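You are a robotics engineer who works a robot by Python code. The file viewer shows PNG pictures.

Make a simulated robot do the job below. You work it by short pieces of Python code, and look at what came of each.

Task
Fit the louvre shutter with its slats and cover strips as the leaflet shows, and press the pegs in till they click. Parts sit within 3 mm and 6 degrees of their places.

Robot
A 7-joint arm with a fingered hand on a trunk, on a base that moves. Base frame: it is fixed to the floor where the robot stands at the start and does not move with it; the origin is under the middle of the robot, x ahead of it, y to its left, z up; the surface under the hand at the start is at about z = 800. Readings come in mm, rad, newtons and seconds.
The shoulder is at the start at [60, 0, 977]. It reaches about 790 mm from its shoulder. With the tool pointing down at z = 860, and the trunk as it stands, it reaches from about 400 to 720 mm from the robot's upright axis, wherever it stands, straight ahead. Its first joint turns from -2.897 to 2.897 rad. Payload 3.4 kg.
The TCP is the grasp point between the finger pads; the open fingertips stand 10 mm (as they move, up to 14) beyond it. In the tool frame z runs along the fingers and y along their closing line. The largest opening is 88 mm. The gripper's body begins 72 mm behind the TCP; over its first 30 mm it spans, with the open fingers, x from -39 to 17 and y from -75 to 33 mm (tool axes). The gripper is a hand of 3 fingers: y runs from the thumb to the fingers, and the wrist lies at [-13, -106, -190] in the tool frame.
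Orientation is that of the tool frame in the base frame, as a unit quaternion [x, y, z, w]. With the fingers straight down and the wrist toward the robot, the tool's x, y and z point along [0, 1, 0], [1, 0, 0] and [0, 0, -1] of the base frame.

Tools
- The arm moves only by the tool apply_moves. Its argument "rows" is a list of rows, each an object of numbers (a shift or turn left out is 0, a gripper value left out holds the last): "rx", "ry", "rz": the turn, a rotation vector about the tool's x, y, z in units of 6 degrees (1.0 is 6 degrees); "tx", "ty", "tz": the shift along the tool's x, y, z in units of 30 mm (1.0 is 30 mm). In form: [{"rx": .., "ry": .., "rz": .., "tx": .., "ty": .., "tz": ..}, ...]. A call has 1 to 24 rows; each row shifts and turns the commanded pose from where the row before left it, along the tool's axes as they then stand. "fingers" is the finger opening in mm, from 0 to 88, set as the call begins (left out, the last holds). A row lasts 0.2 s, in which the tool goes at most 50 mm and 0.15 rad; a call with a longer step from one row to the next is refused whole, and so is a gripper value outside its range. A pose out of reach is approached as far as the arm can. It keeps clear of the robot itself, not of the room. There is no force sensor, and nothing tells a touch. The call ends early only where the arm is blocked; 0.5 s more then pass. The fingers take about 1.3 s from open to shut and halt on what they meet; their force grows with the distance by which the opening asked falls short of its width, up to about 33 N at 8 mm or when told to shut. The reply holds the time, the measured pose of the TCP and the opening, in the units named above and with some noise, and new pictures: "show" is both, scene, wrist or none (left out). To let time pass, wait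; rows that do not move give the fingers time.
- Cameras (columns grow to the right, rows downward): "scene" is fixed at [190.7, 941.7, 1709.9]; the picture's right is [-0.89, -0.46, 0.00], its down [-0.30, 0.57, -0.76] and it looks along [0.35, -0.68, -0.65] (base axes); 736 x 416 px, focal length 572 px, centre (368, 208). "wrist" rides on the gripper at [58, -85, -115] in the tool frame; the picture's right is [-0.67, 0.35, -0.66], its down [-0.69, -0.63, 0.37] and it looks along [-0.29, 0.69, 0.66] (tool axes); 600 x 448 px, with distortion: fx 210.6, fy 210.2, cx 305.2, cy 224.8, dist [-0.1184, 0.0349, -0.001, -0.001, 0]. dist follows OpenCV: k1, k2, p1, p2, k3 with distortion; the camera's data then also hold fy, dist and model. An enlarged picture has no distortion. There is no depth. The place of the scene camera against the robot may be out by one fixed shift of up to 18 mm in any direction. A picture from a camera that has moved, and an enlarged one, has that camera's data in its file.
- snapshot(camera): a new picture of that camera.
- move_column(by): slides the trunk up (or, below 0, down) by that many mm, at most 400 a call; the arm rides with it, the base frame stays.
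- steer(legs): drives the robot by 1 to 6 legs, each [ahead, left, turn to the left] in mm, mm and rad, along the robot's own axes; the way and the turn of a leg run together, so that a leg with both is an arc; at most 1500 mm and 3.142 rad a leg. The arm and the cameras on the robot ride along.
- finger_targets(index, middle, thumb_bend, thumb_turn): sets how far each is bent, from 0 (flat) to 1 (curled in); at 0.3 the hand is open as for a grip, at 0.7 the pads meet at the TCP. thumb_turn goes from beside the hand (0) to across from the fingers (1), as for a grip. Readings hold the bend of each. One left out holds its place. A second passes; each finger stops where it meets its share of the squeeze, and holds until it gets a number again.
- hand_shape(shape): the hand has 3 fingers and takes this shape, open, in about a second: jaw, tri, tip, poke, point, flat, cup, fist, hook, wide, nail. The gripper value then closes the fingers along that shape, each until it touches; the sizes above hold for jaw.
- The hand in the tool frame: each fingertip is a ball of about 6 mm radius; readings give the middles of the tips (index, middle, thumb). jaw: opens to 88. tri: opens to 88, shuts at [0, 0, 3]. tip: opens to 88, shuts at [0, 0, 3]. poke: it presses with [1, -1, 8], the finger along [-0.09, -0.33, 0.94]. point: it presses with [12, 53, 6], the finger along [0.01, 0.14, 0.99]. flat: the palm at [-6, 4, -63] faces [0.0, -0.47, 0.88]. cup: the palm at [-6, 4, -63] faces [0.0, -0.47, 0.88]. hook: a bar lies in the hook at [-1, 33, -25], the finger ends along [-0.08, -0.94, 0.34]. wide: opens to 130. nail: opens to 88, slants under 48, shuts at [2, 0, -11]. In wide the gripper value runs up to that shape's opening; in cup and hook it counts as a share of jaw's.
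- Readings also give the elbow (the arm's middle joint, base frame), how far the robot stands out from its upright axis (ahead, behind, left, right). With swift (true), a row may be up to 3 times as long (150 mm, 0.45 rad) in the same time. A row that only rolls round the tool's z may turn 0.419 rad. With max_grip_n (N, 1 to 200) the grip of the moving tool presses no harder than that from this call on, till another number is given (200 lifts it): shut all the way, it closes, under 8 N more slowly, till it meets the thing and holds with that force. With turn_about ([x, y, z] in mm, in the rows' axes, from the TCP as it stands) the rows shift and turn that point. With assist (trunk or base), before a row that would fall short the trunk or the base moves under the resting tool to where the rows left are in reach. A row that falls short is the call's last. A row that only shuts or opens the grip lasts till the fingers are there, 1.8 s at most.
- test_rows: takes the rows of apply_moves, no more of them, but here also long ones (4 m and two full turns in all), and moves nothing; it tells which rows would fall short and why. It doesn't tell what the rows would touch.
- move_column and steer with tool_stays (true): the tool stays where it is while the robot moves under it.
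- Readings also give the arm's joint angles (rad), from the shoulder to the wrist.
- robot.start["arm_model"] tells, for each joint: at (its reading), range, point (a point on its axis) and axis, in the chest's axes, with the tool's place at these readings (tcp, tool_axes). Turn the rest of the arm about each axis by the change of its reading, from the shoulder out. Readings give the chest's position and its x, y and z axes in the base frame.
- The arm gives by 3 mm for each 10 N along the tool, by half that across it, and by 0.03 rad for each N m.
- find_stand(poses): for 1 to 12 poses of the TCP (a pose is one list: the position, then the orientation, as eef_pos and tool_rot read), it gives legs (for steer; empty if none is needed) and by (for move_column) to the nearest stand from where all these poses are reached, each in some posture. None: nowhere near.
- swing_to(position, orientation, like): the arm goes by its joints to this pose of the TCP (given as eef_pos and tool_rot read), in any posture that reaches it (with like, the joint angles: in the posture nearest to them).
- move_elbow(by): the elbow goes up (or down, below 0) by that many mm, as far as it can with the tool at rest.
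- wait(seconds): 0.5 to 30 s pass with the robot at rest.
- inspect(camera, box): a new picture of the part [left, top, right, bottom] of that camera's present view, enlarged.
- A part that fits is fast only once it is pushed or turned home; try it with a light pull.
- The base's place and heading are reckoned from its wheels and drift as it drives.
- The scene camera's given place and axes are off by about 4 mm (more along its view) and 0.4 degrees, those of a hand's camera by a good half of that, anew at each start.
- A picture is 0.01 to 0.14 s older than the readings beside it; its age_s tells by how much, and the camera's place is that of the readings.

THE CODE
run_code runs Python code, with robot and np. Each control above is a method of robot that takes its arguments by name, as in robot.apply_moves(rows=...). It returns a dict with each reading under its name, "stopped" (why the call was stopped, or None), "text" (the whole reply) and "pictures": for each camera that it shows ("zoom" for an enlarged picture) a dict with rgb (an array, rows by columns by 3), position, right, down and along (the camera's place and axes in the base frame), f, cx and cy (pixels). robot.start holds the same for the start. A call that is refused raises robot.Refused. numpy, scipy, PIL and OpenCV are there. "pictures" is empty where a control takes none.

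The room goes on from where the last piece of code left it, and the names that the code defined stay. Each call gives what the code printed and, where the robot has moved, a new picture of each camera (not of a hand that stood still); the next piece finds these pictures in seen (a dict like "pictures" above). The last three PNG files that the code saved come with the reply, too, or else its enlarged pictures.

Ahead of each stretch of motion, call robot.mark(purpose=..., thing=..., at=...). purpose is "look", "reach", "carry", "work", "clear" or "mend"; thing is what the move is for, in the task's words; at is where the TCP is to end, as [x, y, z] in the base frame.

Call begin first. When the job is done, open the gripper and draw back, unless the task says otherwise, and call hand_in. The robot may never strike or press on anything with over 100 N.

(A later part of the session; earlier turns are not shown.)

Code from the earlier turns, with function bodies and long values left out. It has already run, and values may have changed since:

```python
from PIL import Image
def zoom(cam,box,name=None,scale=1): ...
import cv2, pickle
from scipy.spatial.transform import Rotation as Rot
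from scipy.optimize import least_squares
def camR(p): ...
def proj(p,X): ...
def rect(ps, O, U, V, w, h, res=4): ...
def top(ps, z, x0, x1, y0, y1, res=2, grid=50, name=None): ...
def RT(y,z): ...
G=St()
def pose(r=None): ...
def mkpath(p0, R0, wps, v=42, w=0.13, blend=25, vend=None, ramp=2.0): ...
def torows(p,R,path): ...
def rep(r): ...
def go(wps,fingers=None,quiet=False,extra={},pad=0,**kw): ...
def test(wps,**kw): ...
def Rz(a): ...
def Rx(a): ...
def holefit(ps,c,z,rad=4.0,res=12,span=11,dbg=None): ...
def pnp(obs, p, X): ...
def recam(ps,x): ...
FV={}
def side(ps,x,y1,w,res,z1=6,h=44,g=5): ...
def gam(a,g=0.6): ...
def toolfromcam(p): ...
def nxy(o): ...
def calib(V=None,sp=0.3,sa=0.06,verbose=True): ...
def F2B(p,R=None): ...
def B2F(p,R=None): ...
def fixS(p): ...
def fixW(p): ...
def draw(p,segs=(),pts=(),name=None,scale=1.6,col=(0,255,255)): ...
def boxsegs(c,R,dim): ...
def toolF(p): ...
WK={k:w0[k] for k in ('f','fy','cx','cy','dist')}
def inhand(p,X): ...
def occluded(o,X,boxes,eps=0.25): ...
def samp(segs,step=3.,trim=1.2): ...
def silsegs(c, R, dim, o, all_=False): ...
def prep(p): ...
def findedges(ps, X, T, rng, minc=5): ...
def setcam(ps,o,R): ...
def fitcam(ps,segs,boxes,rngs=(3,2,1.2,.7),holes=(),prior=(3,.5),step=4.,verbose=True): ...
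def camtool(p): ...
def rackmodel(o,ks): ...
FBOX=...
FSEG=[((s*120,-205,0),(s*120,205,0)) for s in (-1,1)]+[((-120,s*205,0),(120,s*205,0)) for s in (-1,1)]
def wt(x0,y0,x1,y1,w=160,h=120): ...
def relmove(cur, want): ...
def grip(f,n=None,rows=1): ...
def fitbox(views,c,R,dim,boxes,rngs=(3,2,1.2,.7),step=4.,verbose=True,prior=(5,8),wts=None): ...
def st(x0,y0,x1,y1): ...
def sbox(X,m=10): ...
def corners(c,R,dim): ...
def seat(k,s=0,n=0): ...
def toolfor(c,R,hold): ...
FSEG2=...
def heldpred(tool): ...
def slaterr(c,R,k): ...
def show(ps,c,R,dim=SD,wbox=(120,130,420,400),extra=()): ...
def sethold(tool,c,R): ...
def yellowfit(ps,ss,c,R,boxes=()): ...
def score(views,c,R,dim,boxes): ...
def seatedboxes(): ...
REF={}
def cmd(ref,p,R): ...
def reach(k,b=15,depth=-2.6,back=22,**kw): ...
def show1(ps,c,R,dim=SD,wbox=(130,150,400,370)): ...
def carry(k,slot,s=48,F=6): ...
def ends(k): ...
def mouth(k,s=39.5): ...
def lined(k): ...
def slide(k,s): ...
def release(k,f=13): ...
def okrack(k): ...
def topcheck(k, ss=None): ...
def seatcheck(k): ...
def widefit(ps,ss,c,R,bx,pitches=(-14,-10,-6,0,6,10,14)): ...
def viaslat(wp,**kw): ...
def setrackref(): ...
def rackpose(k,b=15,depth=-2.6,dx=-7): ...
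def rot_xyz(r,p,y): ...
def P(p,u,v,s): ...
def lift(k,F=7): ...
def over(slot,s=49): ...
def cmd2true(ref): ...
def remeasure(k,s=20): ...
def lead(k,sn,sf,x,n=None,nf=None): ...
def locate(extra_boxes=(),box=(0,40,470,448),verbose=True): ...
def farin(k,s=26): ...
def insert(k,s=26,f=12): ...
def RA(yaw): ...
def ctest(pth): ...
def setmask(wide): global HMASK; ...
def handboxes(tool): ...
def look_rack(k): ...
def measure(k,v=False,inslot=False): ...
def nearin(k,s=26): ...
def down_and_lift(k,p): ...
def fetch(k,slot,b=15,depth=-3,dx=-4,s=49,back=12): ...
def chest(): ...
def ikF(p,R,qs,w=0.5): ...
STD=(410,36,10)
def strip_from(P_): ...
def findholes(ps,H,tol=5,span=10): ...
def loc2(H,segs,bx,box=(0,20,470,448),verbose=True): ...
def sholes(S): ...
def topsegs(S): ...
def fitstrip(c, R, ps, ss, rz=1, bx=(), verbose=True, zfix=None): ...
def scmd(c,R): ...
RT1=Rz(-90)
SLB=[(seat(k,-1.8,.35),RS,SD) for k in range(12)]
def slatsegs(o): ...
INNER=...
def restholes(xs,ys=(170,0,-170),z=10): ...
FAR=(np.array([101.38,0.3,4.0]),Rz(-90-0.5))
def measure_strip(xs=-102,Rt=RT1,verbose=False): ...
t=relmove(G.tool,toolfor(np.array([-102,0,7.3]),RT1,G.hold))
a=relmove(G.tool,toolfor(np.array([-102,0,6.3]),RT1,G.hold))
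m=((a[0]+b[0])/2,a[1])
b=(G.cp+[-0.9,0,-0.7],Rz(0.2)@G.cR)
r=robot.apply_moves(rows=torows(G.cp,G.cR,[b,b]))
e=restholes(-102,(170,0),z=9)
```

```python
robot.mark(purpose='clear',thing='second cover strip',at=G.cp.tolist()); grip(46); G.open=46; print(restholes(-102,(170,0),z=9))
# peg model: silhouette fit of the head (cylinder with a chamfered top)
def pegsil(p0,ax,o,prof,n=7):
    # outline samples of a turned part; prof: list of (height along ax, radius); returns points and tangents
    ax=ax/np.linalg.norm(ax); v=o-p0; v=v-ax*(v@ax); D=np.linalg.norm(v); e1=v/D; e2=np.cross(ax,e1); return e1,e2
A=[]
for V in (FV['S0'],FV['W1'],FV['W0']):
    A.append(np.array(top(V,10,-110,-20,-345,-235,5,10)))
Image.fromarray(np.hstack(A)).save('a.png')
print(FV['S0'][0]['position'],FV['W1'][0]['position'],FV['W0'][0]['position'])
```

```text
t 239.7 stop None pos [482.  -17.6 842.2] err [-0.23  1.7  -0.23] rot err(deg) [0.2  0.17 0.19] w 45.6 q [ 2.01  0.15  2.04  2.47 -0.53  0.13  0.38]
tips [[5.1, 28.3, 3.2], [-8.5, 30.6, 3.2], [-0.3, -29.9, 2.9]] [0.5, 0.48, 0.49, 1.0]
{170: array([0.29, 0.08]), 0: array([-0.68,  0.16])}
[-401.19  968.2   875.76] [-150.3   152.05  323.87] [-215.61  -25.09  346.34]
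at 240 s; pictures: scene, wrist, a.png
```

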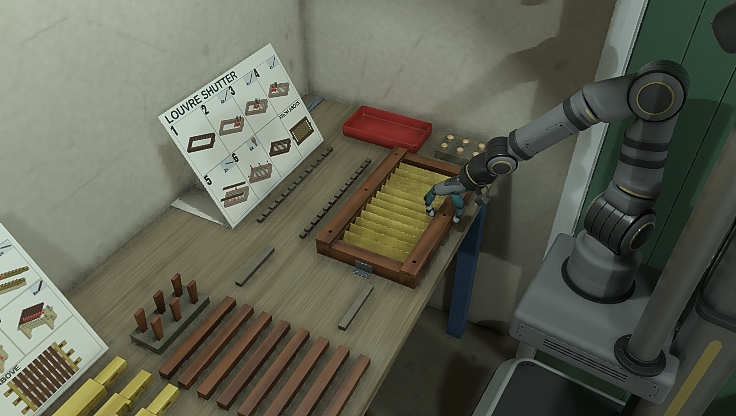

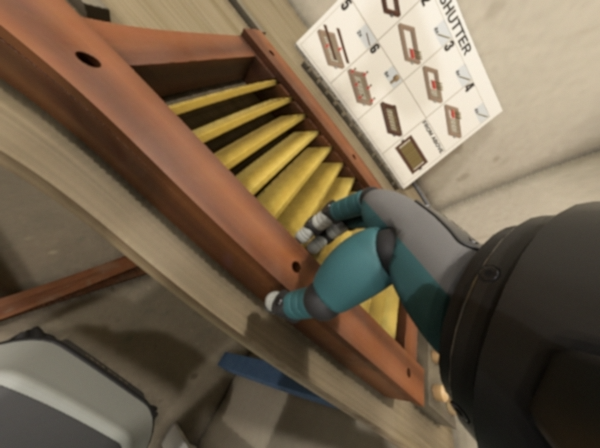

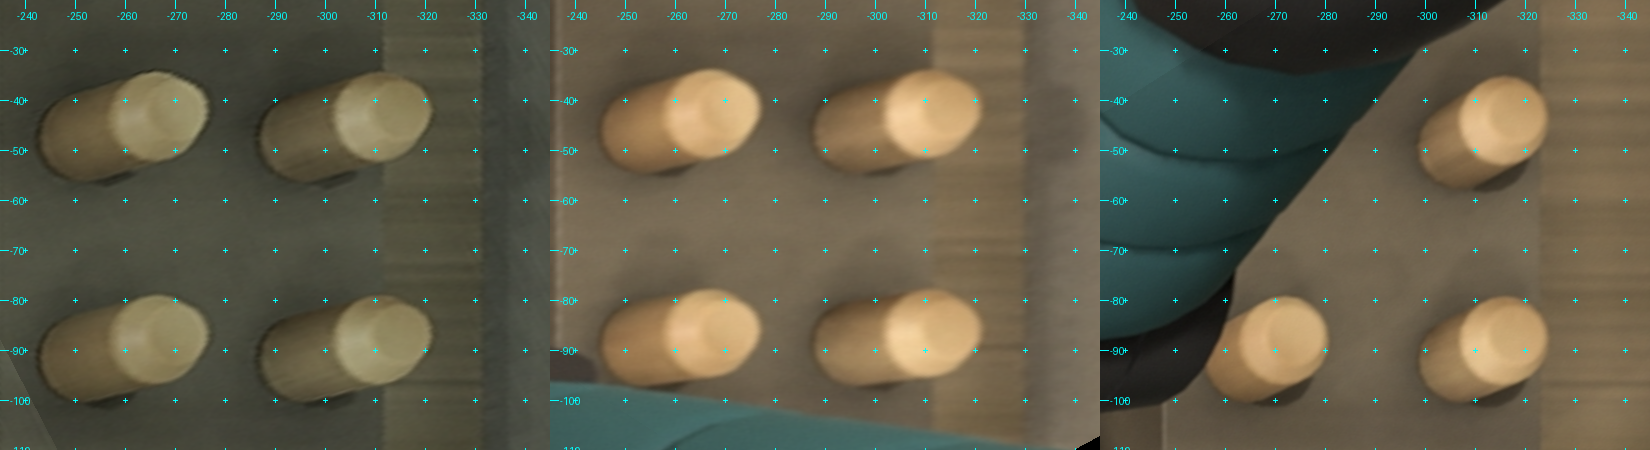

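```python
NEAR=(np.array([-102.68,0.16,4.0]),Rz(-90-0.33))
PEG=dict(R=9.,H1=11.,H=14.,Rt=6.,r=4.,L=22.,ch=1.2)
def rings(P,part):
    return [(0,P['R']),(P['H1'],P['R']),(P['H'],P['Rt'])] if part=='head' else [(0,P['r']),(-P['L']+P['ch'],P['r']),(-P['L'],P['r']-P['ch'])]
def pegoutline(c,R,p,P,part,n=72,step=.8):
    rg=rings(P,part); t=np.arange(n)*2*np.pi/n
    idx=np.array([(i,a) for i in range(len(rg)) for a in t]); L=np.array([[rg[int(i)][1]*np.cos(a),rg[int(i)][1]*np.sin(a),rg[int(i)][0]] for i,a in idx])
    q=(L@R.T+c-p['position'])@camR(p); xy=(q[:,:2]/q[:,2:]*1e4).astype(np.float32); h=cv2.convexHull(xy,returnPoints=False)[:,0]
    out=[]
    for a,b in zip(h,np.roll(h,-1)):
        d=np.linalg.norm(L[b]-L[a]); m=max(int(d/step),1)
        for s in (np.arange(m)+.5)/m: out.append((*idx[a],*idx[b],s))
    return np.array(out)
def outl3(O,P,part):
    rg=np.array(rings(P,part)); f=lambda i,a:np.stack([rg[i.astype(int),1]*np.cos(a),rg[i.astype(int),1]*np.sin(a),rg[i.astype(int),0]],1)
    A=f(O[:,0],O[:,1]);B=f(O[:,2],O[:,3]); T=B-A; return A+T*O[:,4:],T/np.linalg.norm(T,axis=1)[:,None]
def occ_sph(o,X,S):
    m=np.zeros(len(X),bool); d=o-X; d/=np.linalg.norm(d,axis=1)[:,None]
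    for c,r in S:
        t=((c-X)*d).sum(1); dist=np.linalg.norm(X+d*np.maximum(t,0)[:,None]-c,axis=1); m|=dist<r
    return m
def occ_head(o,X,c,R,P):
    d=o-X; d/=np.linalg.norm(d,axis=1)[:,None]; Y=(X[:,None]+d[:,None]*np.linspace(0,35,50)[None,:,None]-c)@R
    return ((np.hypot(Y[...,0],Y[...,1])<P['R']+.5)&(Y[...,2]>-.5)&(Y[...,2]<P['H'])).any(1)
def fitpeg(views,c,R,P,parts=('head',),free=(),sph=(),boxes=(),rngs=(2,1.2,.7),prior=(3,5),verbose=True,zmin=None):
    P=dict(P); c=np.array(c,float); x=np.zeros(5+len(free)); base=np.array([P[k] for k in free])
    def un(x): return c+x[:3],R@Rot.from_rotvec([x[3],x[4],0]).as_matrix(),{**P,**dict(zip(free,base+x[5:]))}
    for rng in rngs:
        cc,RR,PP=un(x); D=[]
        for ps in views:
            o=np.array(ps[0]['position'])
            for part in parts:
                O=pegoutline(cc,RR,ps[0],PP,part); X,T=outl3(O,PP,part); Xw=X@RR.T+cc; v=~occ_sph(o,Xw,sph)&~occluded(o,Xw,boxes)
                if part=='shaft': v&=~occ_head(o,Xw,cc,RR,PP)
                elif 'shaft' in parts: v&=~occ_sph(o,Xw-(o-Xw)/np.linalg.norm(o-Xw,axis=1)[:,None]*30,[]) 
                if zmin is not None: v&=Xw[:,2]>zmin
                if not v.any(): continue
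                E=findedges(ps,Xw[v],(T@RR.T)[v],rng,minc=8); D.append((o,camR(ps[0]),O[v][E[:,0].astype(int)],E,part))
        def f(x,sep=False):
            cc,RR,PP=un(x); out=[]
            for o,Rc,O,E,part in D:
                if not len(O): out.append(np.zeros(0)); continue
                q=(outl3(O,PP,part)[0]@RR.T+cc-o)@Rc; out.append(((q[:,:2]/q[:,2:]-E[:,1:3])*E[:,3:5]).sum(1)*q[:,2])
            if sep: return out
            return np.concatenate(out+[x[:3]/prior[0]*.15,x[3:5]/np.radians(prior[1])*.15,x[5:]/3*.15])
        x=least_squares(f,x,loss='cauchy',f_scale=max(rng*.2,.12),x_scale=[1,1,1,.05,.05]+[1]*len(free)).x
    cc,RR,PP=un(x); G.pinl=[(d[4],len(r),int(np.sum(abs(r)<.25))) for d,r in zip(D,f(x,True))]
    if verbose: print('peg',cc,'axis',RR[:,2],{k:round(PP[k],2) for k in free},G.pinl)
    return cc,RR,PP
PEGS={}
for i,(px,py) in enumerate([(x,y) for y in (-276.7,-321.7) for x in (4.8,-40.2,-85.2)]):
    V=[FV['S0'],FV['W1']]+([FV['W0']] if i in (4,5) else [])
    PEGS[i]=fitpeg(V,[px,py,-8],np.eye(3),PEG,free=('R','H1','H','Rt'),prior=(3,.3))
```

```text
peg [   5.3  -278.5    -8.45] axis [-0.    0.09  1.  ] {'R': np.float64(8.47), 'H1': np.float64(10.7), 'H': np.float64(12.8), 'Rt': np.float64(6.39)} [('head', 106, 102), ('head', 106, 103)]
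peg [ -39.62 -278.9    -8.53] axis [-0.    0.07  1.  ] {'R': np.float64(8.82), 'H1': np.float64(9.89), 'H': np.float64(12.73), 'Rt': np.float64(6.12)} [('head', 104, 101), ('head', 104, 101)]
peg [ -85.35 -276.79   -7.66] axis [0.03 0.   1.  ] {'R': np.float64(8.64), 'H1': np.float64(10.63), 'H': np.float64(13.21), 'Rt': np.float64(6.03)} [('head', 108, 108), ('head', 108, 100)]
peg [   5.38 -323.98   -8.79] axis [0.   0.08 1.  ] {'R': np.float64(8.67), 'H1': np.float64(10.44), 'H': np.float64(13.05), 'Rt': np.float64(5.99)} [('head', 104, 103), ('head', 104, 100)]
peg [ -40.24 -322.48   -8.3 ] axis [0.03 0.   1.  ] {'R': np.float64(8.59), 'H1': np.float64(10.79), 'H': np.float64(13.37), 'Rt': np.float64(5.81)} [('head', 106, 103), ('head', 106, 95), ('head', 106, 95)]
peg [ -84.91 -322.82   -8.37] axis [-0.01 -0.    1.  ] {'R': np.float64(8.79), 'H1': np.float64(10.17), 'H': np.float64(13.32), 'Rt': np.float64(5.82)} [('head', 106, 97), ('head', 106, 92), ('head', 106, 96)]
at 240 s; pictures: none, as the robot has not moved
```

```python
PEG.update(R=8.8,H1=10.5,H=13.3,Rt=5.9)
for i in (4,5): c,R,_=fitpeg([FV['S0'],FV['W1'],FV['W0']],PEGS[i][0],np.eye(3),PEG,prior=(3,.005))
zb=c[2]
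PP={}
for i in range(6):
    c,R,_=fitpeg([FV['S0']],[PEGS[i][0][0],PEGS[i][0][1],zb],np.eye(3),PEG,prior=(np.array([3,3,.002]),.005),verbose=False); PP[i]=c; print(i,c,G.pinl)
def RW(yaw): return RA(-90+yaw)
def pegpick(i,yaw=-30):
    R=RW(yaw); return PP[i]+[0,0,5.5+3.8]+R@[1.8,0.6,0],R
REF['peg']=(G.cp.copy(),G.cR.copy(),B2F(G.cp),G.RF.T@G.cR)
p,R=pegpick(0); h=F2B(p+[0,0,22],R)
wps=[(G.cp+[0,0,32],G.cR,18),F2B([-85,-60,62],RW(-6)),F2B(p+[-3,14,52],R),(*h,16)]
kw=dict(blend=[10,25,20],w=0.12,ramp=1.5); pth=mkpath(G.cp,G.cR,wps,**kw); print(len(pth)); ctest(pth)
qs=np.array(G.r['joint angles'])
for P_,R_ in pth[::3]+[pth[-1]]:
    qs,e,el=ikF(*B2F(P_,R_),qs,0.5); print(qs,e,el)
```

```text
peg [ -39.99 -322.6    -8.32] axis [ 0. -0.  1.] {} [('head', 108, 101), ('head', 108, 93), ('head', 98, 94)]
peg [ -84.9  -322.99   -8.57] axis [ 0. -0.  1.] {} [('head', 108, 94), ('head', 108, 94), ('head', 98, 89)]
0 [   5.32 -278.09   -8.57] [('head', 108, 94)]
1 [ -39.73 -278.06   -8.57] [('head', 108, 106)]
2 [ -84.86 -278.15   -8.57] [('head', 108, 106)]
3 [   5.22 -322.98   -8.57] [('head', 108, 102)]
4 [ -39.91 -322.98   -8.57] [('head', 108, 103)]
5 [ -84.81 -323.01   -8.57] [('head', 108, 99)]
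12
every row is in reach
fingertips at the last pose, as now bent (base frame): [[616.0, -305.0, 851.0], [611.0, -318.0, 850.0], [564.0, -281.0, 852.0]]
[ 2.07  0.17  2.1   2.46 -0.56  0.15  0.41] 0.0 [ 136.8   -47.07 1237.05]
[ 2.09  0.29  2.01  2.32 -0.54  0.34  0.31] 0.0 [ 118.27  -75.14 1231.34]
[ 1.47  0.47  1.27  1.98 -0.9   0.47  0.57] 0.0 [ 160.49 -136.51 1204.37]
[ 1.22  0.71  1.    1.63 -1.05  0.59  0.64] 0.0 [ 201.34 -179.92 1162.14]
[ 1.2   0.76  0.96  1.61 -1.08  0.56  0.65] 0.0 [ 206.99 -186.4  1153.45]
at 240 s; pictures: scene, wrist
```

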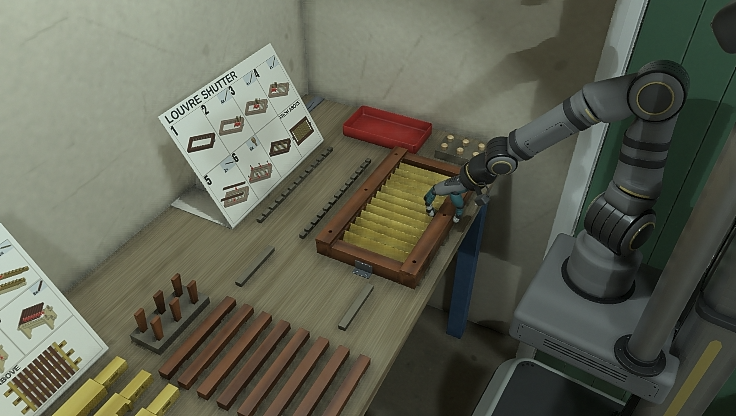

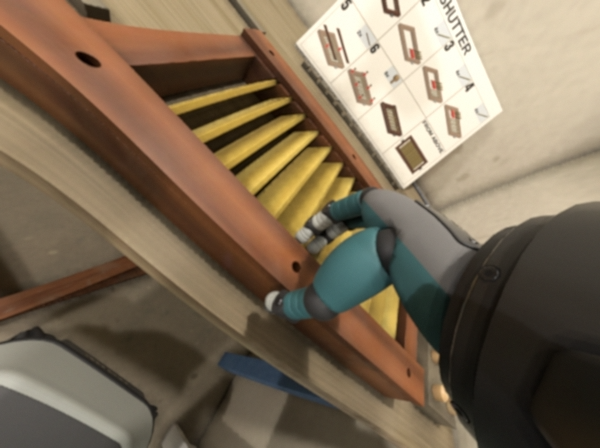

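```python
robot.mark(purpose='reach',thing='first peg',at=h[0].tolist())
wps=[(G.cp+[0,0,32],G.cR,18),F2B([-85,-60,62],RW(-6)),F2B(p+[-16,60,56],RW(-24))]
r=go(wps,blend=[10,25],w=0.12,ramp=1.5); print(r['elbow'])
qs,e,el=ikF(p+[0,0,22],R,r['joint angles']); print('predicted',qs,e,el)
print(restholes(-102,z=9),restholes(102,z=9))
```

```text
9 rows t 242.8 stop None pos [ 573.4 -234.6  891.9] err [-1.15  2.62  1.37] rot err(deg) [0.16 0.12 0.1 ] w 45.6 q [ 1.18  0.46  0.9   1.81 -0.67  0.45  0.41]
[193.1, -129.4, 1201.8]
predicted [ 1.04  0.64  0.71  1.62 -0.8   0.45  0.49] 0.0 [ 222.25 -159.24 1170.77]
{170: array([0.29, 0.08]), 0: array([-0.67,  0.12]), -170: array([-1.62,  0.18])} {170: array([0.86, 0.27]), 0: array([-0.63,  0.32]), -170: array([-2.1 ,  0.39])}
at 243 s; pictures: scene, wrist, 2113_zoom.png, 2114_zoom.png, 2115_zoom.png
```

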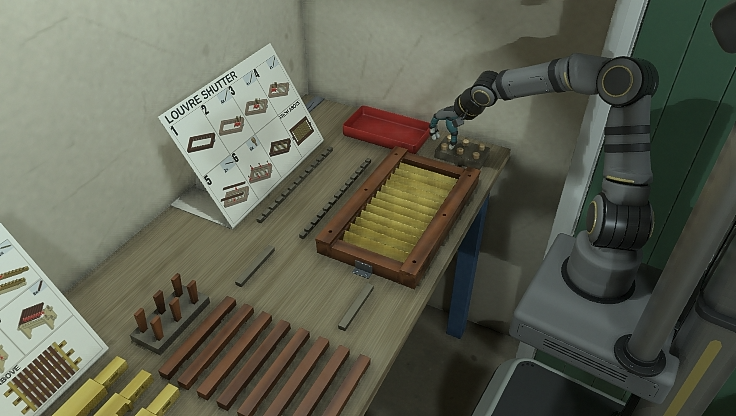

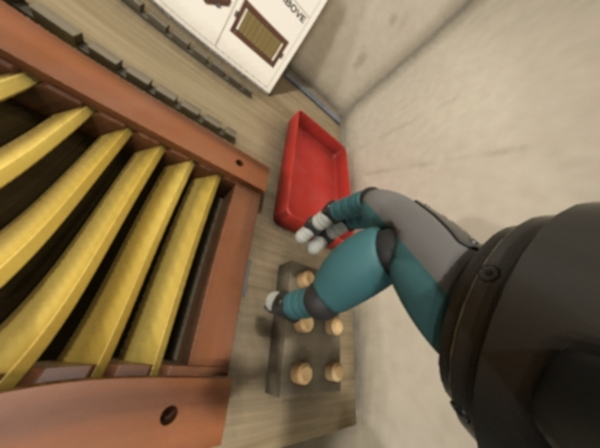

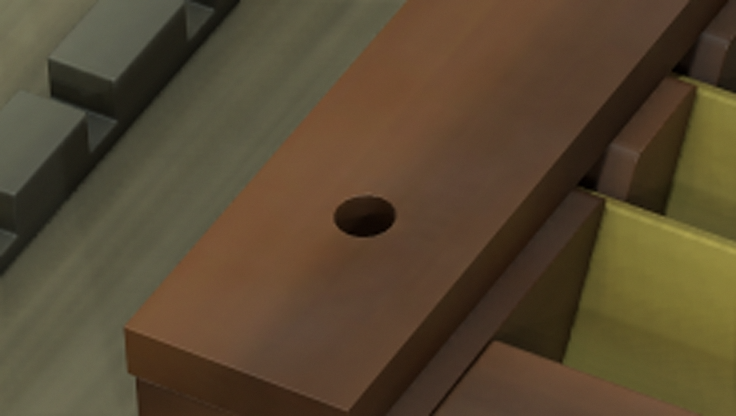

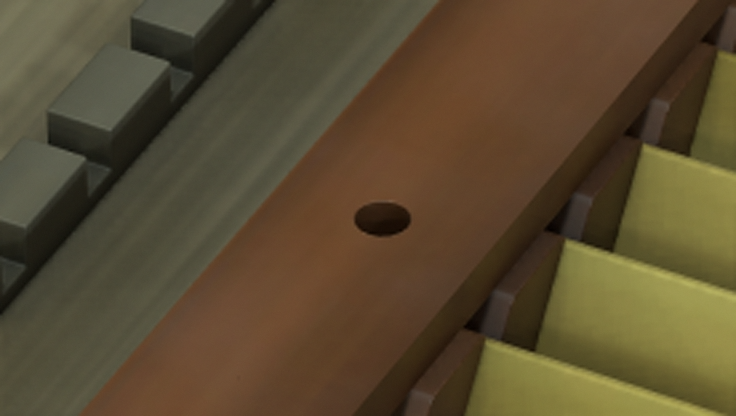

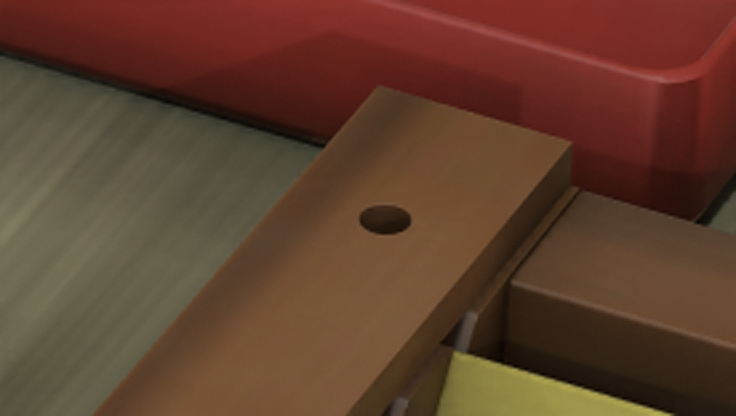

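```python
def stripbox(S): return (S[0]+[0,0,.5],S[1],(410,36,9))
def refit_strips(ys=(170,0,-170)):
    global FAR,NEAR
    out=[]
    for xs,S in ((102,FAR),(-102,NEAR)):
        e={y:v for y,v in restholes(xs,[y for y in ys if (xs,y) not in PLACED],z=9).items() if v is not None}
        for y in (170,0,-170):
            if (xs,y) in PLACED: e[y]=np.zeros(2)
        if len(e)>=2:
            Y=np.array(list(e)); E=np.array(list(e.values())); k,b=np.polyfit(Y,E[:,0],1); S=(np.array([xs+b,E[:,1].mean(),4.]),Rz(-90-np.degrees(k)))
        out.append(S); print(xs,e)
    FAR,NEAR=out
PLACED={}
def headbox(c): return (c+[0,0,6.6],np.eye(3),(18,18,13.3))
def headsegs(c,o):
    O=pegoutline(c,np.eye(3),dict(position=o,**dict(zip(('right','down','along'),RT(np.cross([0,0,1],c-o),c-o).T))),PEG,'head',n=24,step=30); rg=np.array(rings(PEG,'head'))
    f=lambda i,a:c+[rg[int(i),1]*np.cos(a),rg[int(i),1]*np.sin(a),rg[int(i),0]]
    return [(f(*r[:2]),f(*r[2:4])) for r in O if np.linalg.norm(f(*r[:2])-f(*r[2:4]))>5]
def locpeg(ref,verbose=False,box=(0,0,470,448),extra=()):
    tool=cmd2true(ref); o=tool[0]+tool[1]@G.Mp
    H=[h for S,xs in ((FAR,102),(NEAR,-102)) for h,y in zip(sholes(S),(-170,0,170)) if (xs,y) not in PLACED]
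    segs=FSEG[2:]+INNER[:2]+slatsegs(o)+topsegs(FAR)+topsegs(NEAR)+BLOCKSEG+[s for c in PP.values() for s in headsegs(c,o)]
    bx=FBOX+SLB+[stripbox(FAR),stripbox(NEAR)]+[headbox(c) for c in PLACED.values()]+list(extra)
    ps,hs=loc2(H,segs,bx,box=box,verbose=verbose); REF[ref]=(G.cp.copy(),G.cR.copy())+G.tool; G.segs=segs
    return ps,hs
bi=rect(FV['S0'],[30,-240,-8.57],[0,-1,0],[-1,0,0],110,140,6); Image.fromarray(bi).save('b.png')
BLOCKSEG=[]
ps,hs=locpeg('peg',verbose=True); print(len(hs),G.tool[0],B2F(G.cp))
def pegpick(i,yaw=-30):
    R=RW(yaw); return PP[i]+[0,0,12.4]+R@[2.4,0.3,0],R
p,R=pegpick(0); g=cmd('peg',p,R)
robot.mark(purpose='reach',thing='first peg',at=g[0].tolist())
r=go([(*cmd('peg',p+[0,0,34],R),24),(*cmd('peg',p+[0,0,12],R),14),(*g,7)],fingers=32,blend=[16,1],ramp=1.3); G.open=32; print(r['elbow'])
ps,hs=locpeg('peg',verbose=True); print(len(hs),G.tool[0]-p)
def pegdraw(z,c,R,parts=('head','shaft'),P=None):
    P=P or PEG; S=[]
    for part in parts:
        X,_=outl3(pegoutline(c,R,z,P,part,n=36,step=3),P,part); X=X@R.T+c; S+=[(X[i],X[(i+1)%len(X)]) for i in range(len(X))]
    return S
def showpeg(c,R,parts=('head','shaft'),extra=(),wb=(250,215,370,335),name='a.png',m=22):
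    z=fixW(zoom('wrist',list(wb))); setcam([z],G.ps[0]['position'],camR(G.ps[0])); A=draw(z,pegdraw(z,c,R,parts)+list(extra),scale=0.9)
    z=fixS(zoom('scene',sbox(c+np.array([[0,0,m],[0,0,-m],[m,0,0],[-m,0,0]]),2))); B=draw(z,pegdraw(z,c,R,parts)+list(extra),scale=0.97)
    I=Image.new('RGB',(A.width+B.width,403)); I.paste(A,(0,0)); I.paste(B,(A.width,0)); I.save(name)
showpeg(PP[0],np.eye(3),('head',))
```

```text
cam [-0.16  0.33 -0.18] [-0.12 -0.05 -0.01] n 467 inl 397 med 0.11 holes [-0.06  0.    0.01  0.01]
2 [ -10.19 -216.04   57.11] [  -9.26 -216.83   56.73]
8 rows t 244.7 stop None pos [ 591.1 -295.7  836.2] err [-0.23  1.67 -1.02] rot err(deg) [0.57 0.15 0.05] w 31.9 q [ 1.02  0.67  0.68  1.63 -0.83  0.41  0.53]
[227.4, -163.2, 1165.4]
cam [ 1.33 -0.1   0.3 ] [-0.09  0.33  0.11] n 246 inl 201 med 0.07 holes [-0.11 -0.03]
1 [ 1.19 -0.58 -0.86]
at 245 s; pictures: scene, wrist, b.png, a.png
```

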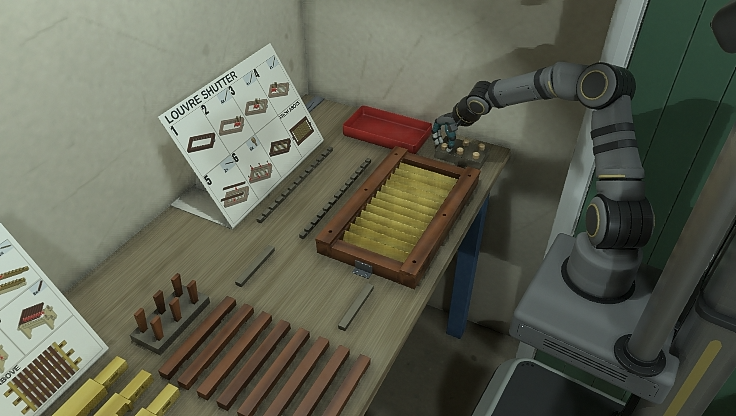

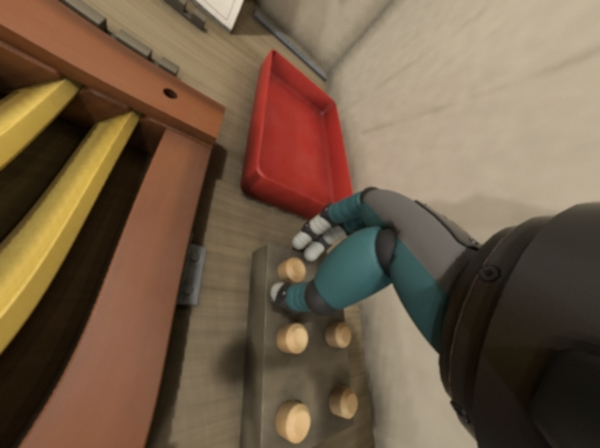

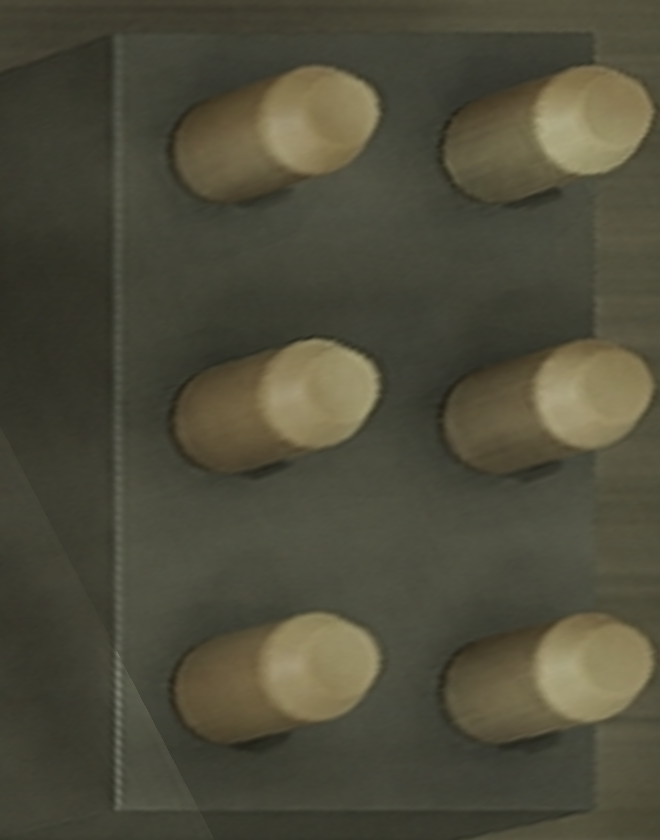

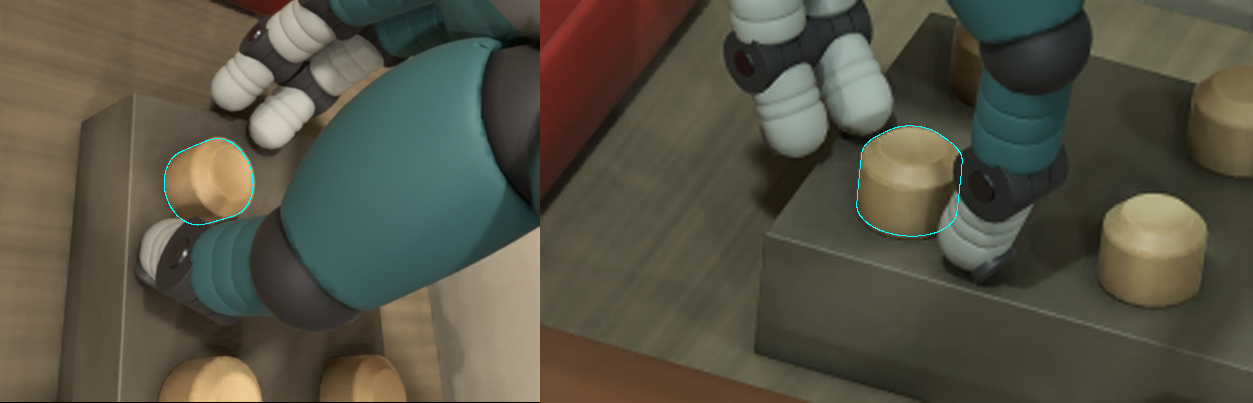

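```python
BLOCKSEG=[((24.5,-259.3,-8.57),(-104.8,-259.3,-8.57)),((24.5,-259.3,-8.57),(24.5,-339,-8.57)),((-104.8,-259.3,-8.57),(-104.8,-339,-8.57))][1:]
grip(0,6,rows=2); G.open=0
c0=PP.pop(0); G.hold=(G.tool[1].T@(c0-G.tool[0]),G.tool[1].T@np.eye(3)); print(G.hold[0])
t=G.cp+[0,0,48]; robot.mark(purpose='carry',thing='first peg',at=t.tolist())
r=go([(G.cp+[0,0,24],G.cR,8),(t,G.cR,14)],blend=1,ramp=1.5,pad=1); print(r['fingertips'])
def fingersph(tool):
    S=[]
    for t,d in zip(G.r['fingertips'],([0,4,-12],[-2,6,-11],[0,-5,-13])):
        t=np.array(t); d=np.array(d,float)
        for k,rad in ((0,7.3),(.5,8),(1,8.5),(1.7,9),(2.4,9.5)): S.append((tool[0]+tool[1]@(t+d*k+[-.9,0,1.2]),rad))
    return S
def pegviews(c):
    uv=proj(dict(WK,position=G.ps[0]['position'],right=G.ps[0]['right'],down=G.ps[0]['down'],along=G.ps[0]['along']),c+[0,0,-5]).astype(int)
    w=[fixW(zoom('wrist',[int(uv[0])-45,int(uv[1])-34,int(uv[0])+45,int(uv[1])+34]))]; setcam(w,G.ps[0]['position'],camR(G.ps[0]))
    s=[fixS(zoom('scene',sbox(c+np.array([[0,0,22],[0,0,-32],[20,0,0],[-20,0,0]]),2)))]
    return [w,s]
ps,hs=locpeg('peg',verbose=True); c,R=heldpred(G.tool); V=pegviews(c)
c,R,P_=fitpeg(V,c,R,PEG,('head','shaft'),free=('L','r','ch'),sph=fingersph(G.tool),rngs=(4,3,2,1.2,.7),prior=(3,6))
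PEG.update({k:float(P_[k]) for k in ('L','r','ch')}); showpeg(c,R,m=30)
```

```text
t 245.7 stop None pos [ 590.8 -295.3  836.4] err [-0.53  2.07 -0.82] rot err(deg) [0.61 0.31 0.05] w 13.3 q [ 1.02  0.67  0.68  1.62 -0.83  0.42  0.53]
tips [[5.2, 13.0, 2.4], [-9.3, 10.5, 4.3], [0.5, -13.6, 2.9]] [0.64, 0.65, 0.63, 1.0]
[-2.51 -1.49 11.56]
8 rows t 247.7 stop None pos [ 590.4 -295.3  884.3] err [-0.93  2.07 -0.92] rot err(deg) [0.57 0.15 0.05] w 10.2 q [ 1.09  0.61  0.78  1.58 -0.73  0.53  0.43]
[[5.7, 9.5, 2.9], [-9.2, 10.5, 4.0], [0.5, -13.6, 2.9]]
cam [ 2.4  -0.41 -0.53] [0.13 0.39 0.05] n 312 inl 282 med 0.1 holes [-0.11  0.02]
peg [   6.11 -279.06   38.62] axis [ 0.01 -0.06  1.  ] {'L': np.float64(21.8), 'r': np.float64(4.0), 'ch': np.float64(1.97)} [('head', 34, 17), ('shaft', 47, 34), ('head', 39, 37), ('shaft', 75, 49)]
at 248 s; pictures: scene, wrist, a.png
```

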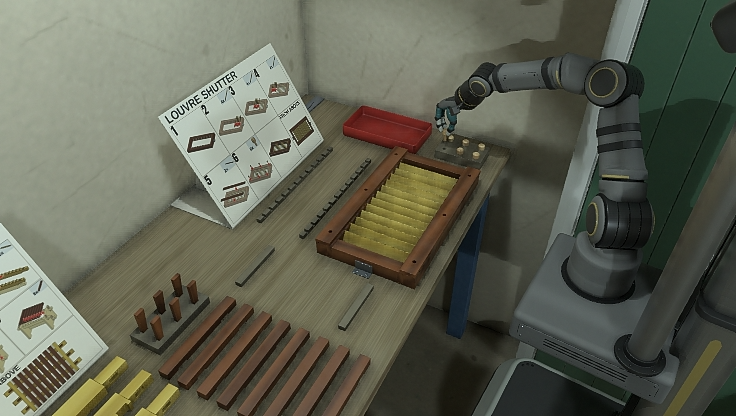

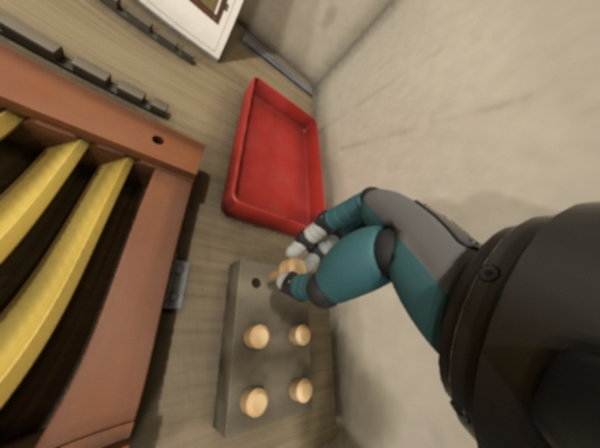

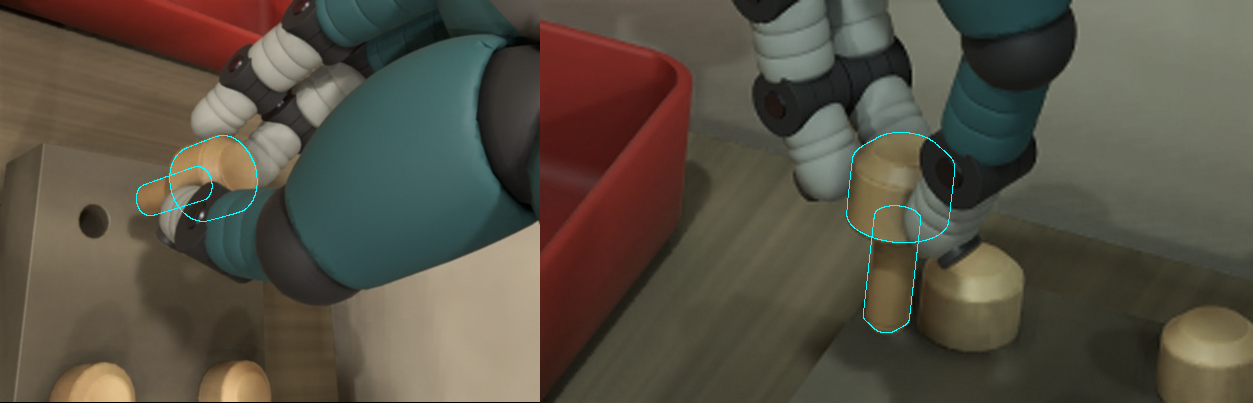

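```python
PEG.update(L=22.,r=4.,ch=1.8)
def holeof(xs,y):
    S=FAR if xs>0 else NEAR; return sholes(S)[{-170:0,0:1,170:2}[y]]
def tipof(c,R): return c-R[:,2]*PEG['L']
def pegcarry(xs,y,yaw=10,gap=5):
    Rt=RW(yaw); h=holeof(xs,y); tip_h=G.hold[0]-G.hold[1][:,2]*PEG['L']
    p=h+[0,0,gap]-Rt@tip_h; cur=cmd2true('peg')
    REF.setdefault('hole',REF['peg'])
    a=cmd('hole',p,Rt); hi=cmd('hole',p+[0,0,30],Rt); zc=max(cur[0][2],68)
    d=p-cur[0]; d[2]=0; u=d/np.linalg.norm(d)
    wps=[(*cmd('peg',np.r_[cur[0][:2]+u[:2]*18,zc+8],cur[1]),20),(*hi,40),(*a,8)]
    robot.mark(purpose='carry',thing='peg',at=a[0].tolist())
    r=go(wps,blend=[12,16],w=0.11,ramp=1.6,pad=1,quiet=True); print(r['stopped'],r['elbow'],np.array(r['joint angles']),r['fingertips'])
def pegmeasure(xs,y,inhole=False,verbose=False,rngs=(4,2.5,1.5,.7)):
    c,R=heldpred(cmd2true('hole'))
    ps,hs=locpeg('hole',verbose=verbose,extra=[(c+[0,0,-5],np.eye(3),(22,22,40))]); c,R=heldpred(G.tool); V=pegviews(c)
    c,R,_=fitpeg(V,c,R,PEG,('head','shaft'),sph=fingersph(G.tool),rngs=rngs,prior=(3,3),verbose=False,zmin=9.6)
    G.c,G.R=c,R; G.hold=(G.tool[1].T@(c-G.tool[0]),G.tool[1].T@R); h=holeof(xs,y)
    print('holes',len(hs),'tip-hole',tipof(c,R)-h,'head',c-[xs,y,9],'tilt',np.degrees(R[:2,2]),'hold',G.hold[0],G.pinl)
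    G.pq=sum(t[2] for t in G.pinl)/max(sum(t[1] for t in G.pinl),1)
def circ(h,r=4.25): t=np.linspace(0,2*np.pi,17); X=h+r*np.stack([np.cos(t),np.sin(t),0*t],1); return [(X[i],X[i+1]) for i in range(16)]
G.hold=(G.tool[1].T@(c-G.tool[0]),G.tool[1].T@np.eye(3))
pegcarry(102,0); pegmeasure(102,0,verbose=True); showpeg(G.c,G.R,extra=circ(holeof(102,0)),m=34)
```

```text
None [288.6, -122.3, 1154.1] [ 0.67  0.76  0.97  1.51 -0.81  0.57  0.25] [[4.9, 10.2, 3.8], [-9.2, 9.9, 4.5], [1.4, -13.4, 2.4]]
cam [ 0.45 -1.08  0.56] [0.16 0.19 0.1 ] n 473 inl 434 med 0.09 holes [-0.03  0.11 -0.12 -0.01]
holes 2 tip-hole [-1.19 -0.2   6.63] head [-1.63 -0.22 28.62] tilt [ 0.45 -0.83] hold [-2.26 -0.4  11.07] [('head', 22, 21), ('shaft', 44, 36), ('head', 50, 47), ('shaft', 75, 40)]
at 251 s; pictures: scene, wrist, a.png
```

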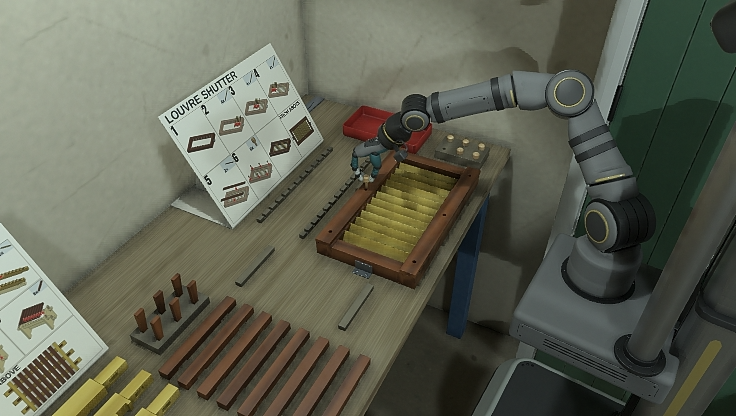

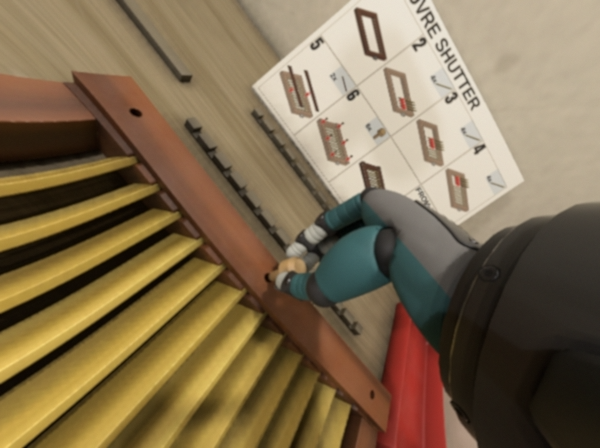

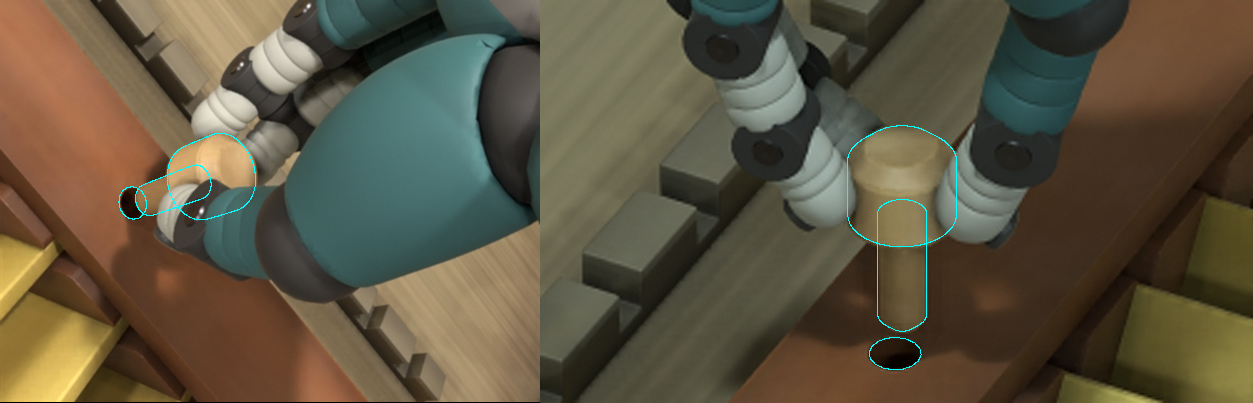

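```python
def pegtool(tip,R=None):
    # tool pose that puts the peg's tip there, the peg upright
    ax=G.R[:,2]; k=np.cross(ax,[0,0,1.]); Rt=Rot.from_rotvec(k*.8).as_matrix()@G.tool[1]
    return np.array(tip,float)-Rt@(G.hold[0]-G.hold[1][:,2]*PEG['L']),Rt
def pegin(xs,y,depth=15):
    h=holeof(xs,y); f=np.array([xs,y,9.]); 
    wp=[(h+[0,0,1.5],3),(h+[0,0,-3.5],3),(f+[0,0,-7],2.5),(f+[0,0,-depth],3.5)]
    wps=[(*relmove(G.tool,pegtool(t)),v) for t,v in wp]
    robot.mark(purpose='carry',thing='peg',at=wps[-1][0].tolist())
    r=go(wps,blend=.5,ramp=1,w=0.02,quiet=True); print(r['stopped'],r['fingertips'])
pegin(102,0); pegmeasure(102,0); showpeg(G.c,G.R,m=26); refit_strips()
```

```text
None [[4.9, 10.2, 3.8], [-9.3, 8.9, 3.1], [0.3, -14.1, 2.9]]
holes 2 tip-hole [  1.23  -0.45 -12.98] head [-0.24  0.2   9.  ] tilt [-2.23  0.93] hold [-2.55 -0.91  9.9 ] [('head', 30, 25), ('head', 49, 34), ('shaft', 2, 2)]
102 {170: array([0.89, 0.27])}
-102 {170: array([0.29, 0.08]), 0: array([-0.67,  0.12]), -170: array([-1.68,  0.19])}
at 253 s; pictures: scene, wrist, a.png
```

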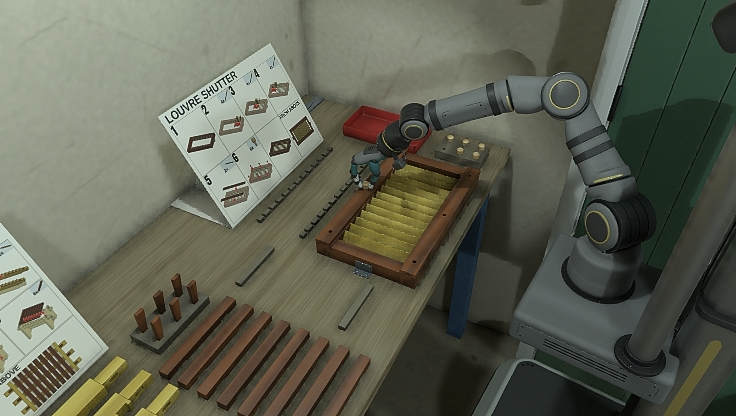

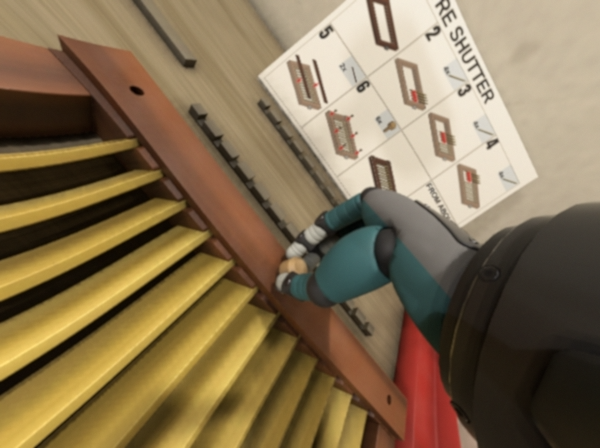

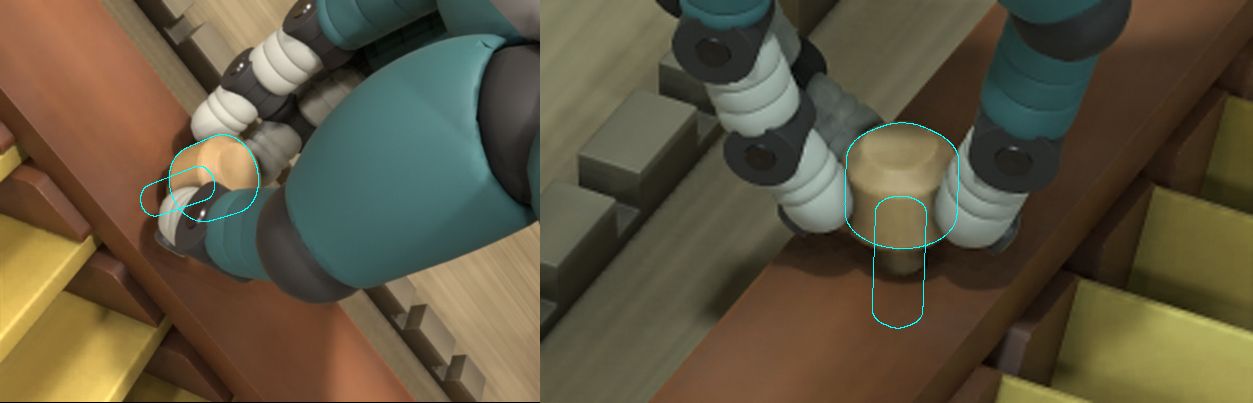

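```python
t=(G.cp+[0,0,-5.5],G.cR); robot.mark(purpose='work',thing='peg',at=t[0].tolist())
r=go([(*t,2.5)],ramp=1); print(r['fingertips']); pegmeasure(102,0); print(G.tool[0]); showpeg(G.c,G.R,('head',),m=22); refit_strips()
```

```text
4 rows t 254.0 stop None pos [686.5 -15.9 858.6] err [-0.16  1.54  3.03] rot err(deg) [0.43 0.06 0.  ] w 10.0 q [ 0.62  0.78  0.91  1.53 -0.85  0.5   0.29]
[[4.9, 10.2, 3.8], [-8.9, 9.3, 1.7], [0.3, -14.1, 2.9]]
holes 2 tip-hole [  3.35  -0.86 -14.53] head [0.36 0.2  7.33] tilt [-6.16  1.99] hold [-2.89 -0.51  8.37] [('head', 30, 25), ('head', 48, 41)]
[102.22   3.14  24.69]
102 {170: array([0.89, 0.27])}
-102 {170: array([0.29, 0.08]), 0: array([-0.67,  0.12]), -170: array([-1.68,  0.19])}
at 254 s; pictures: scene, wrist, a.png
```

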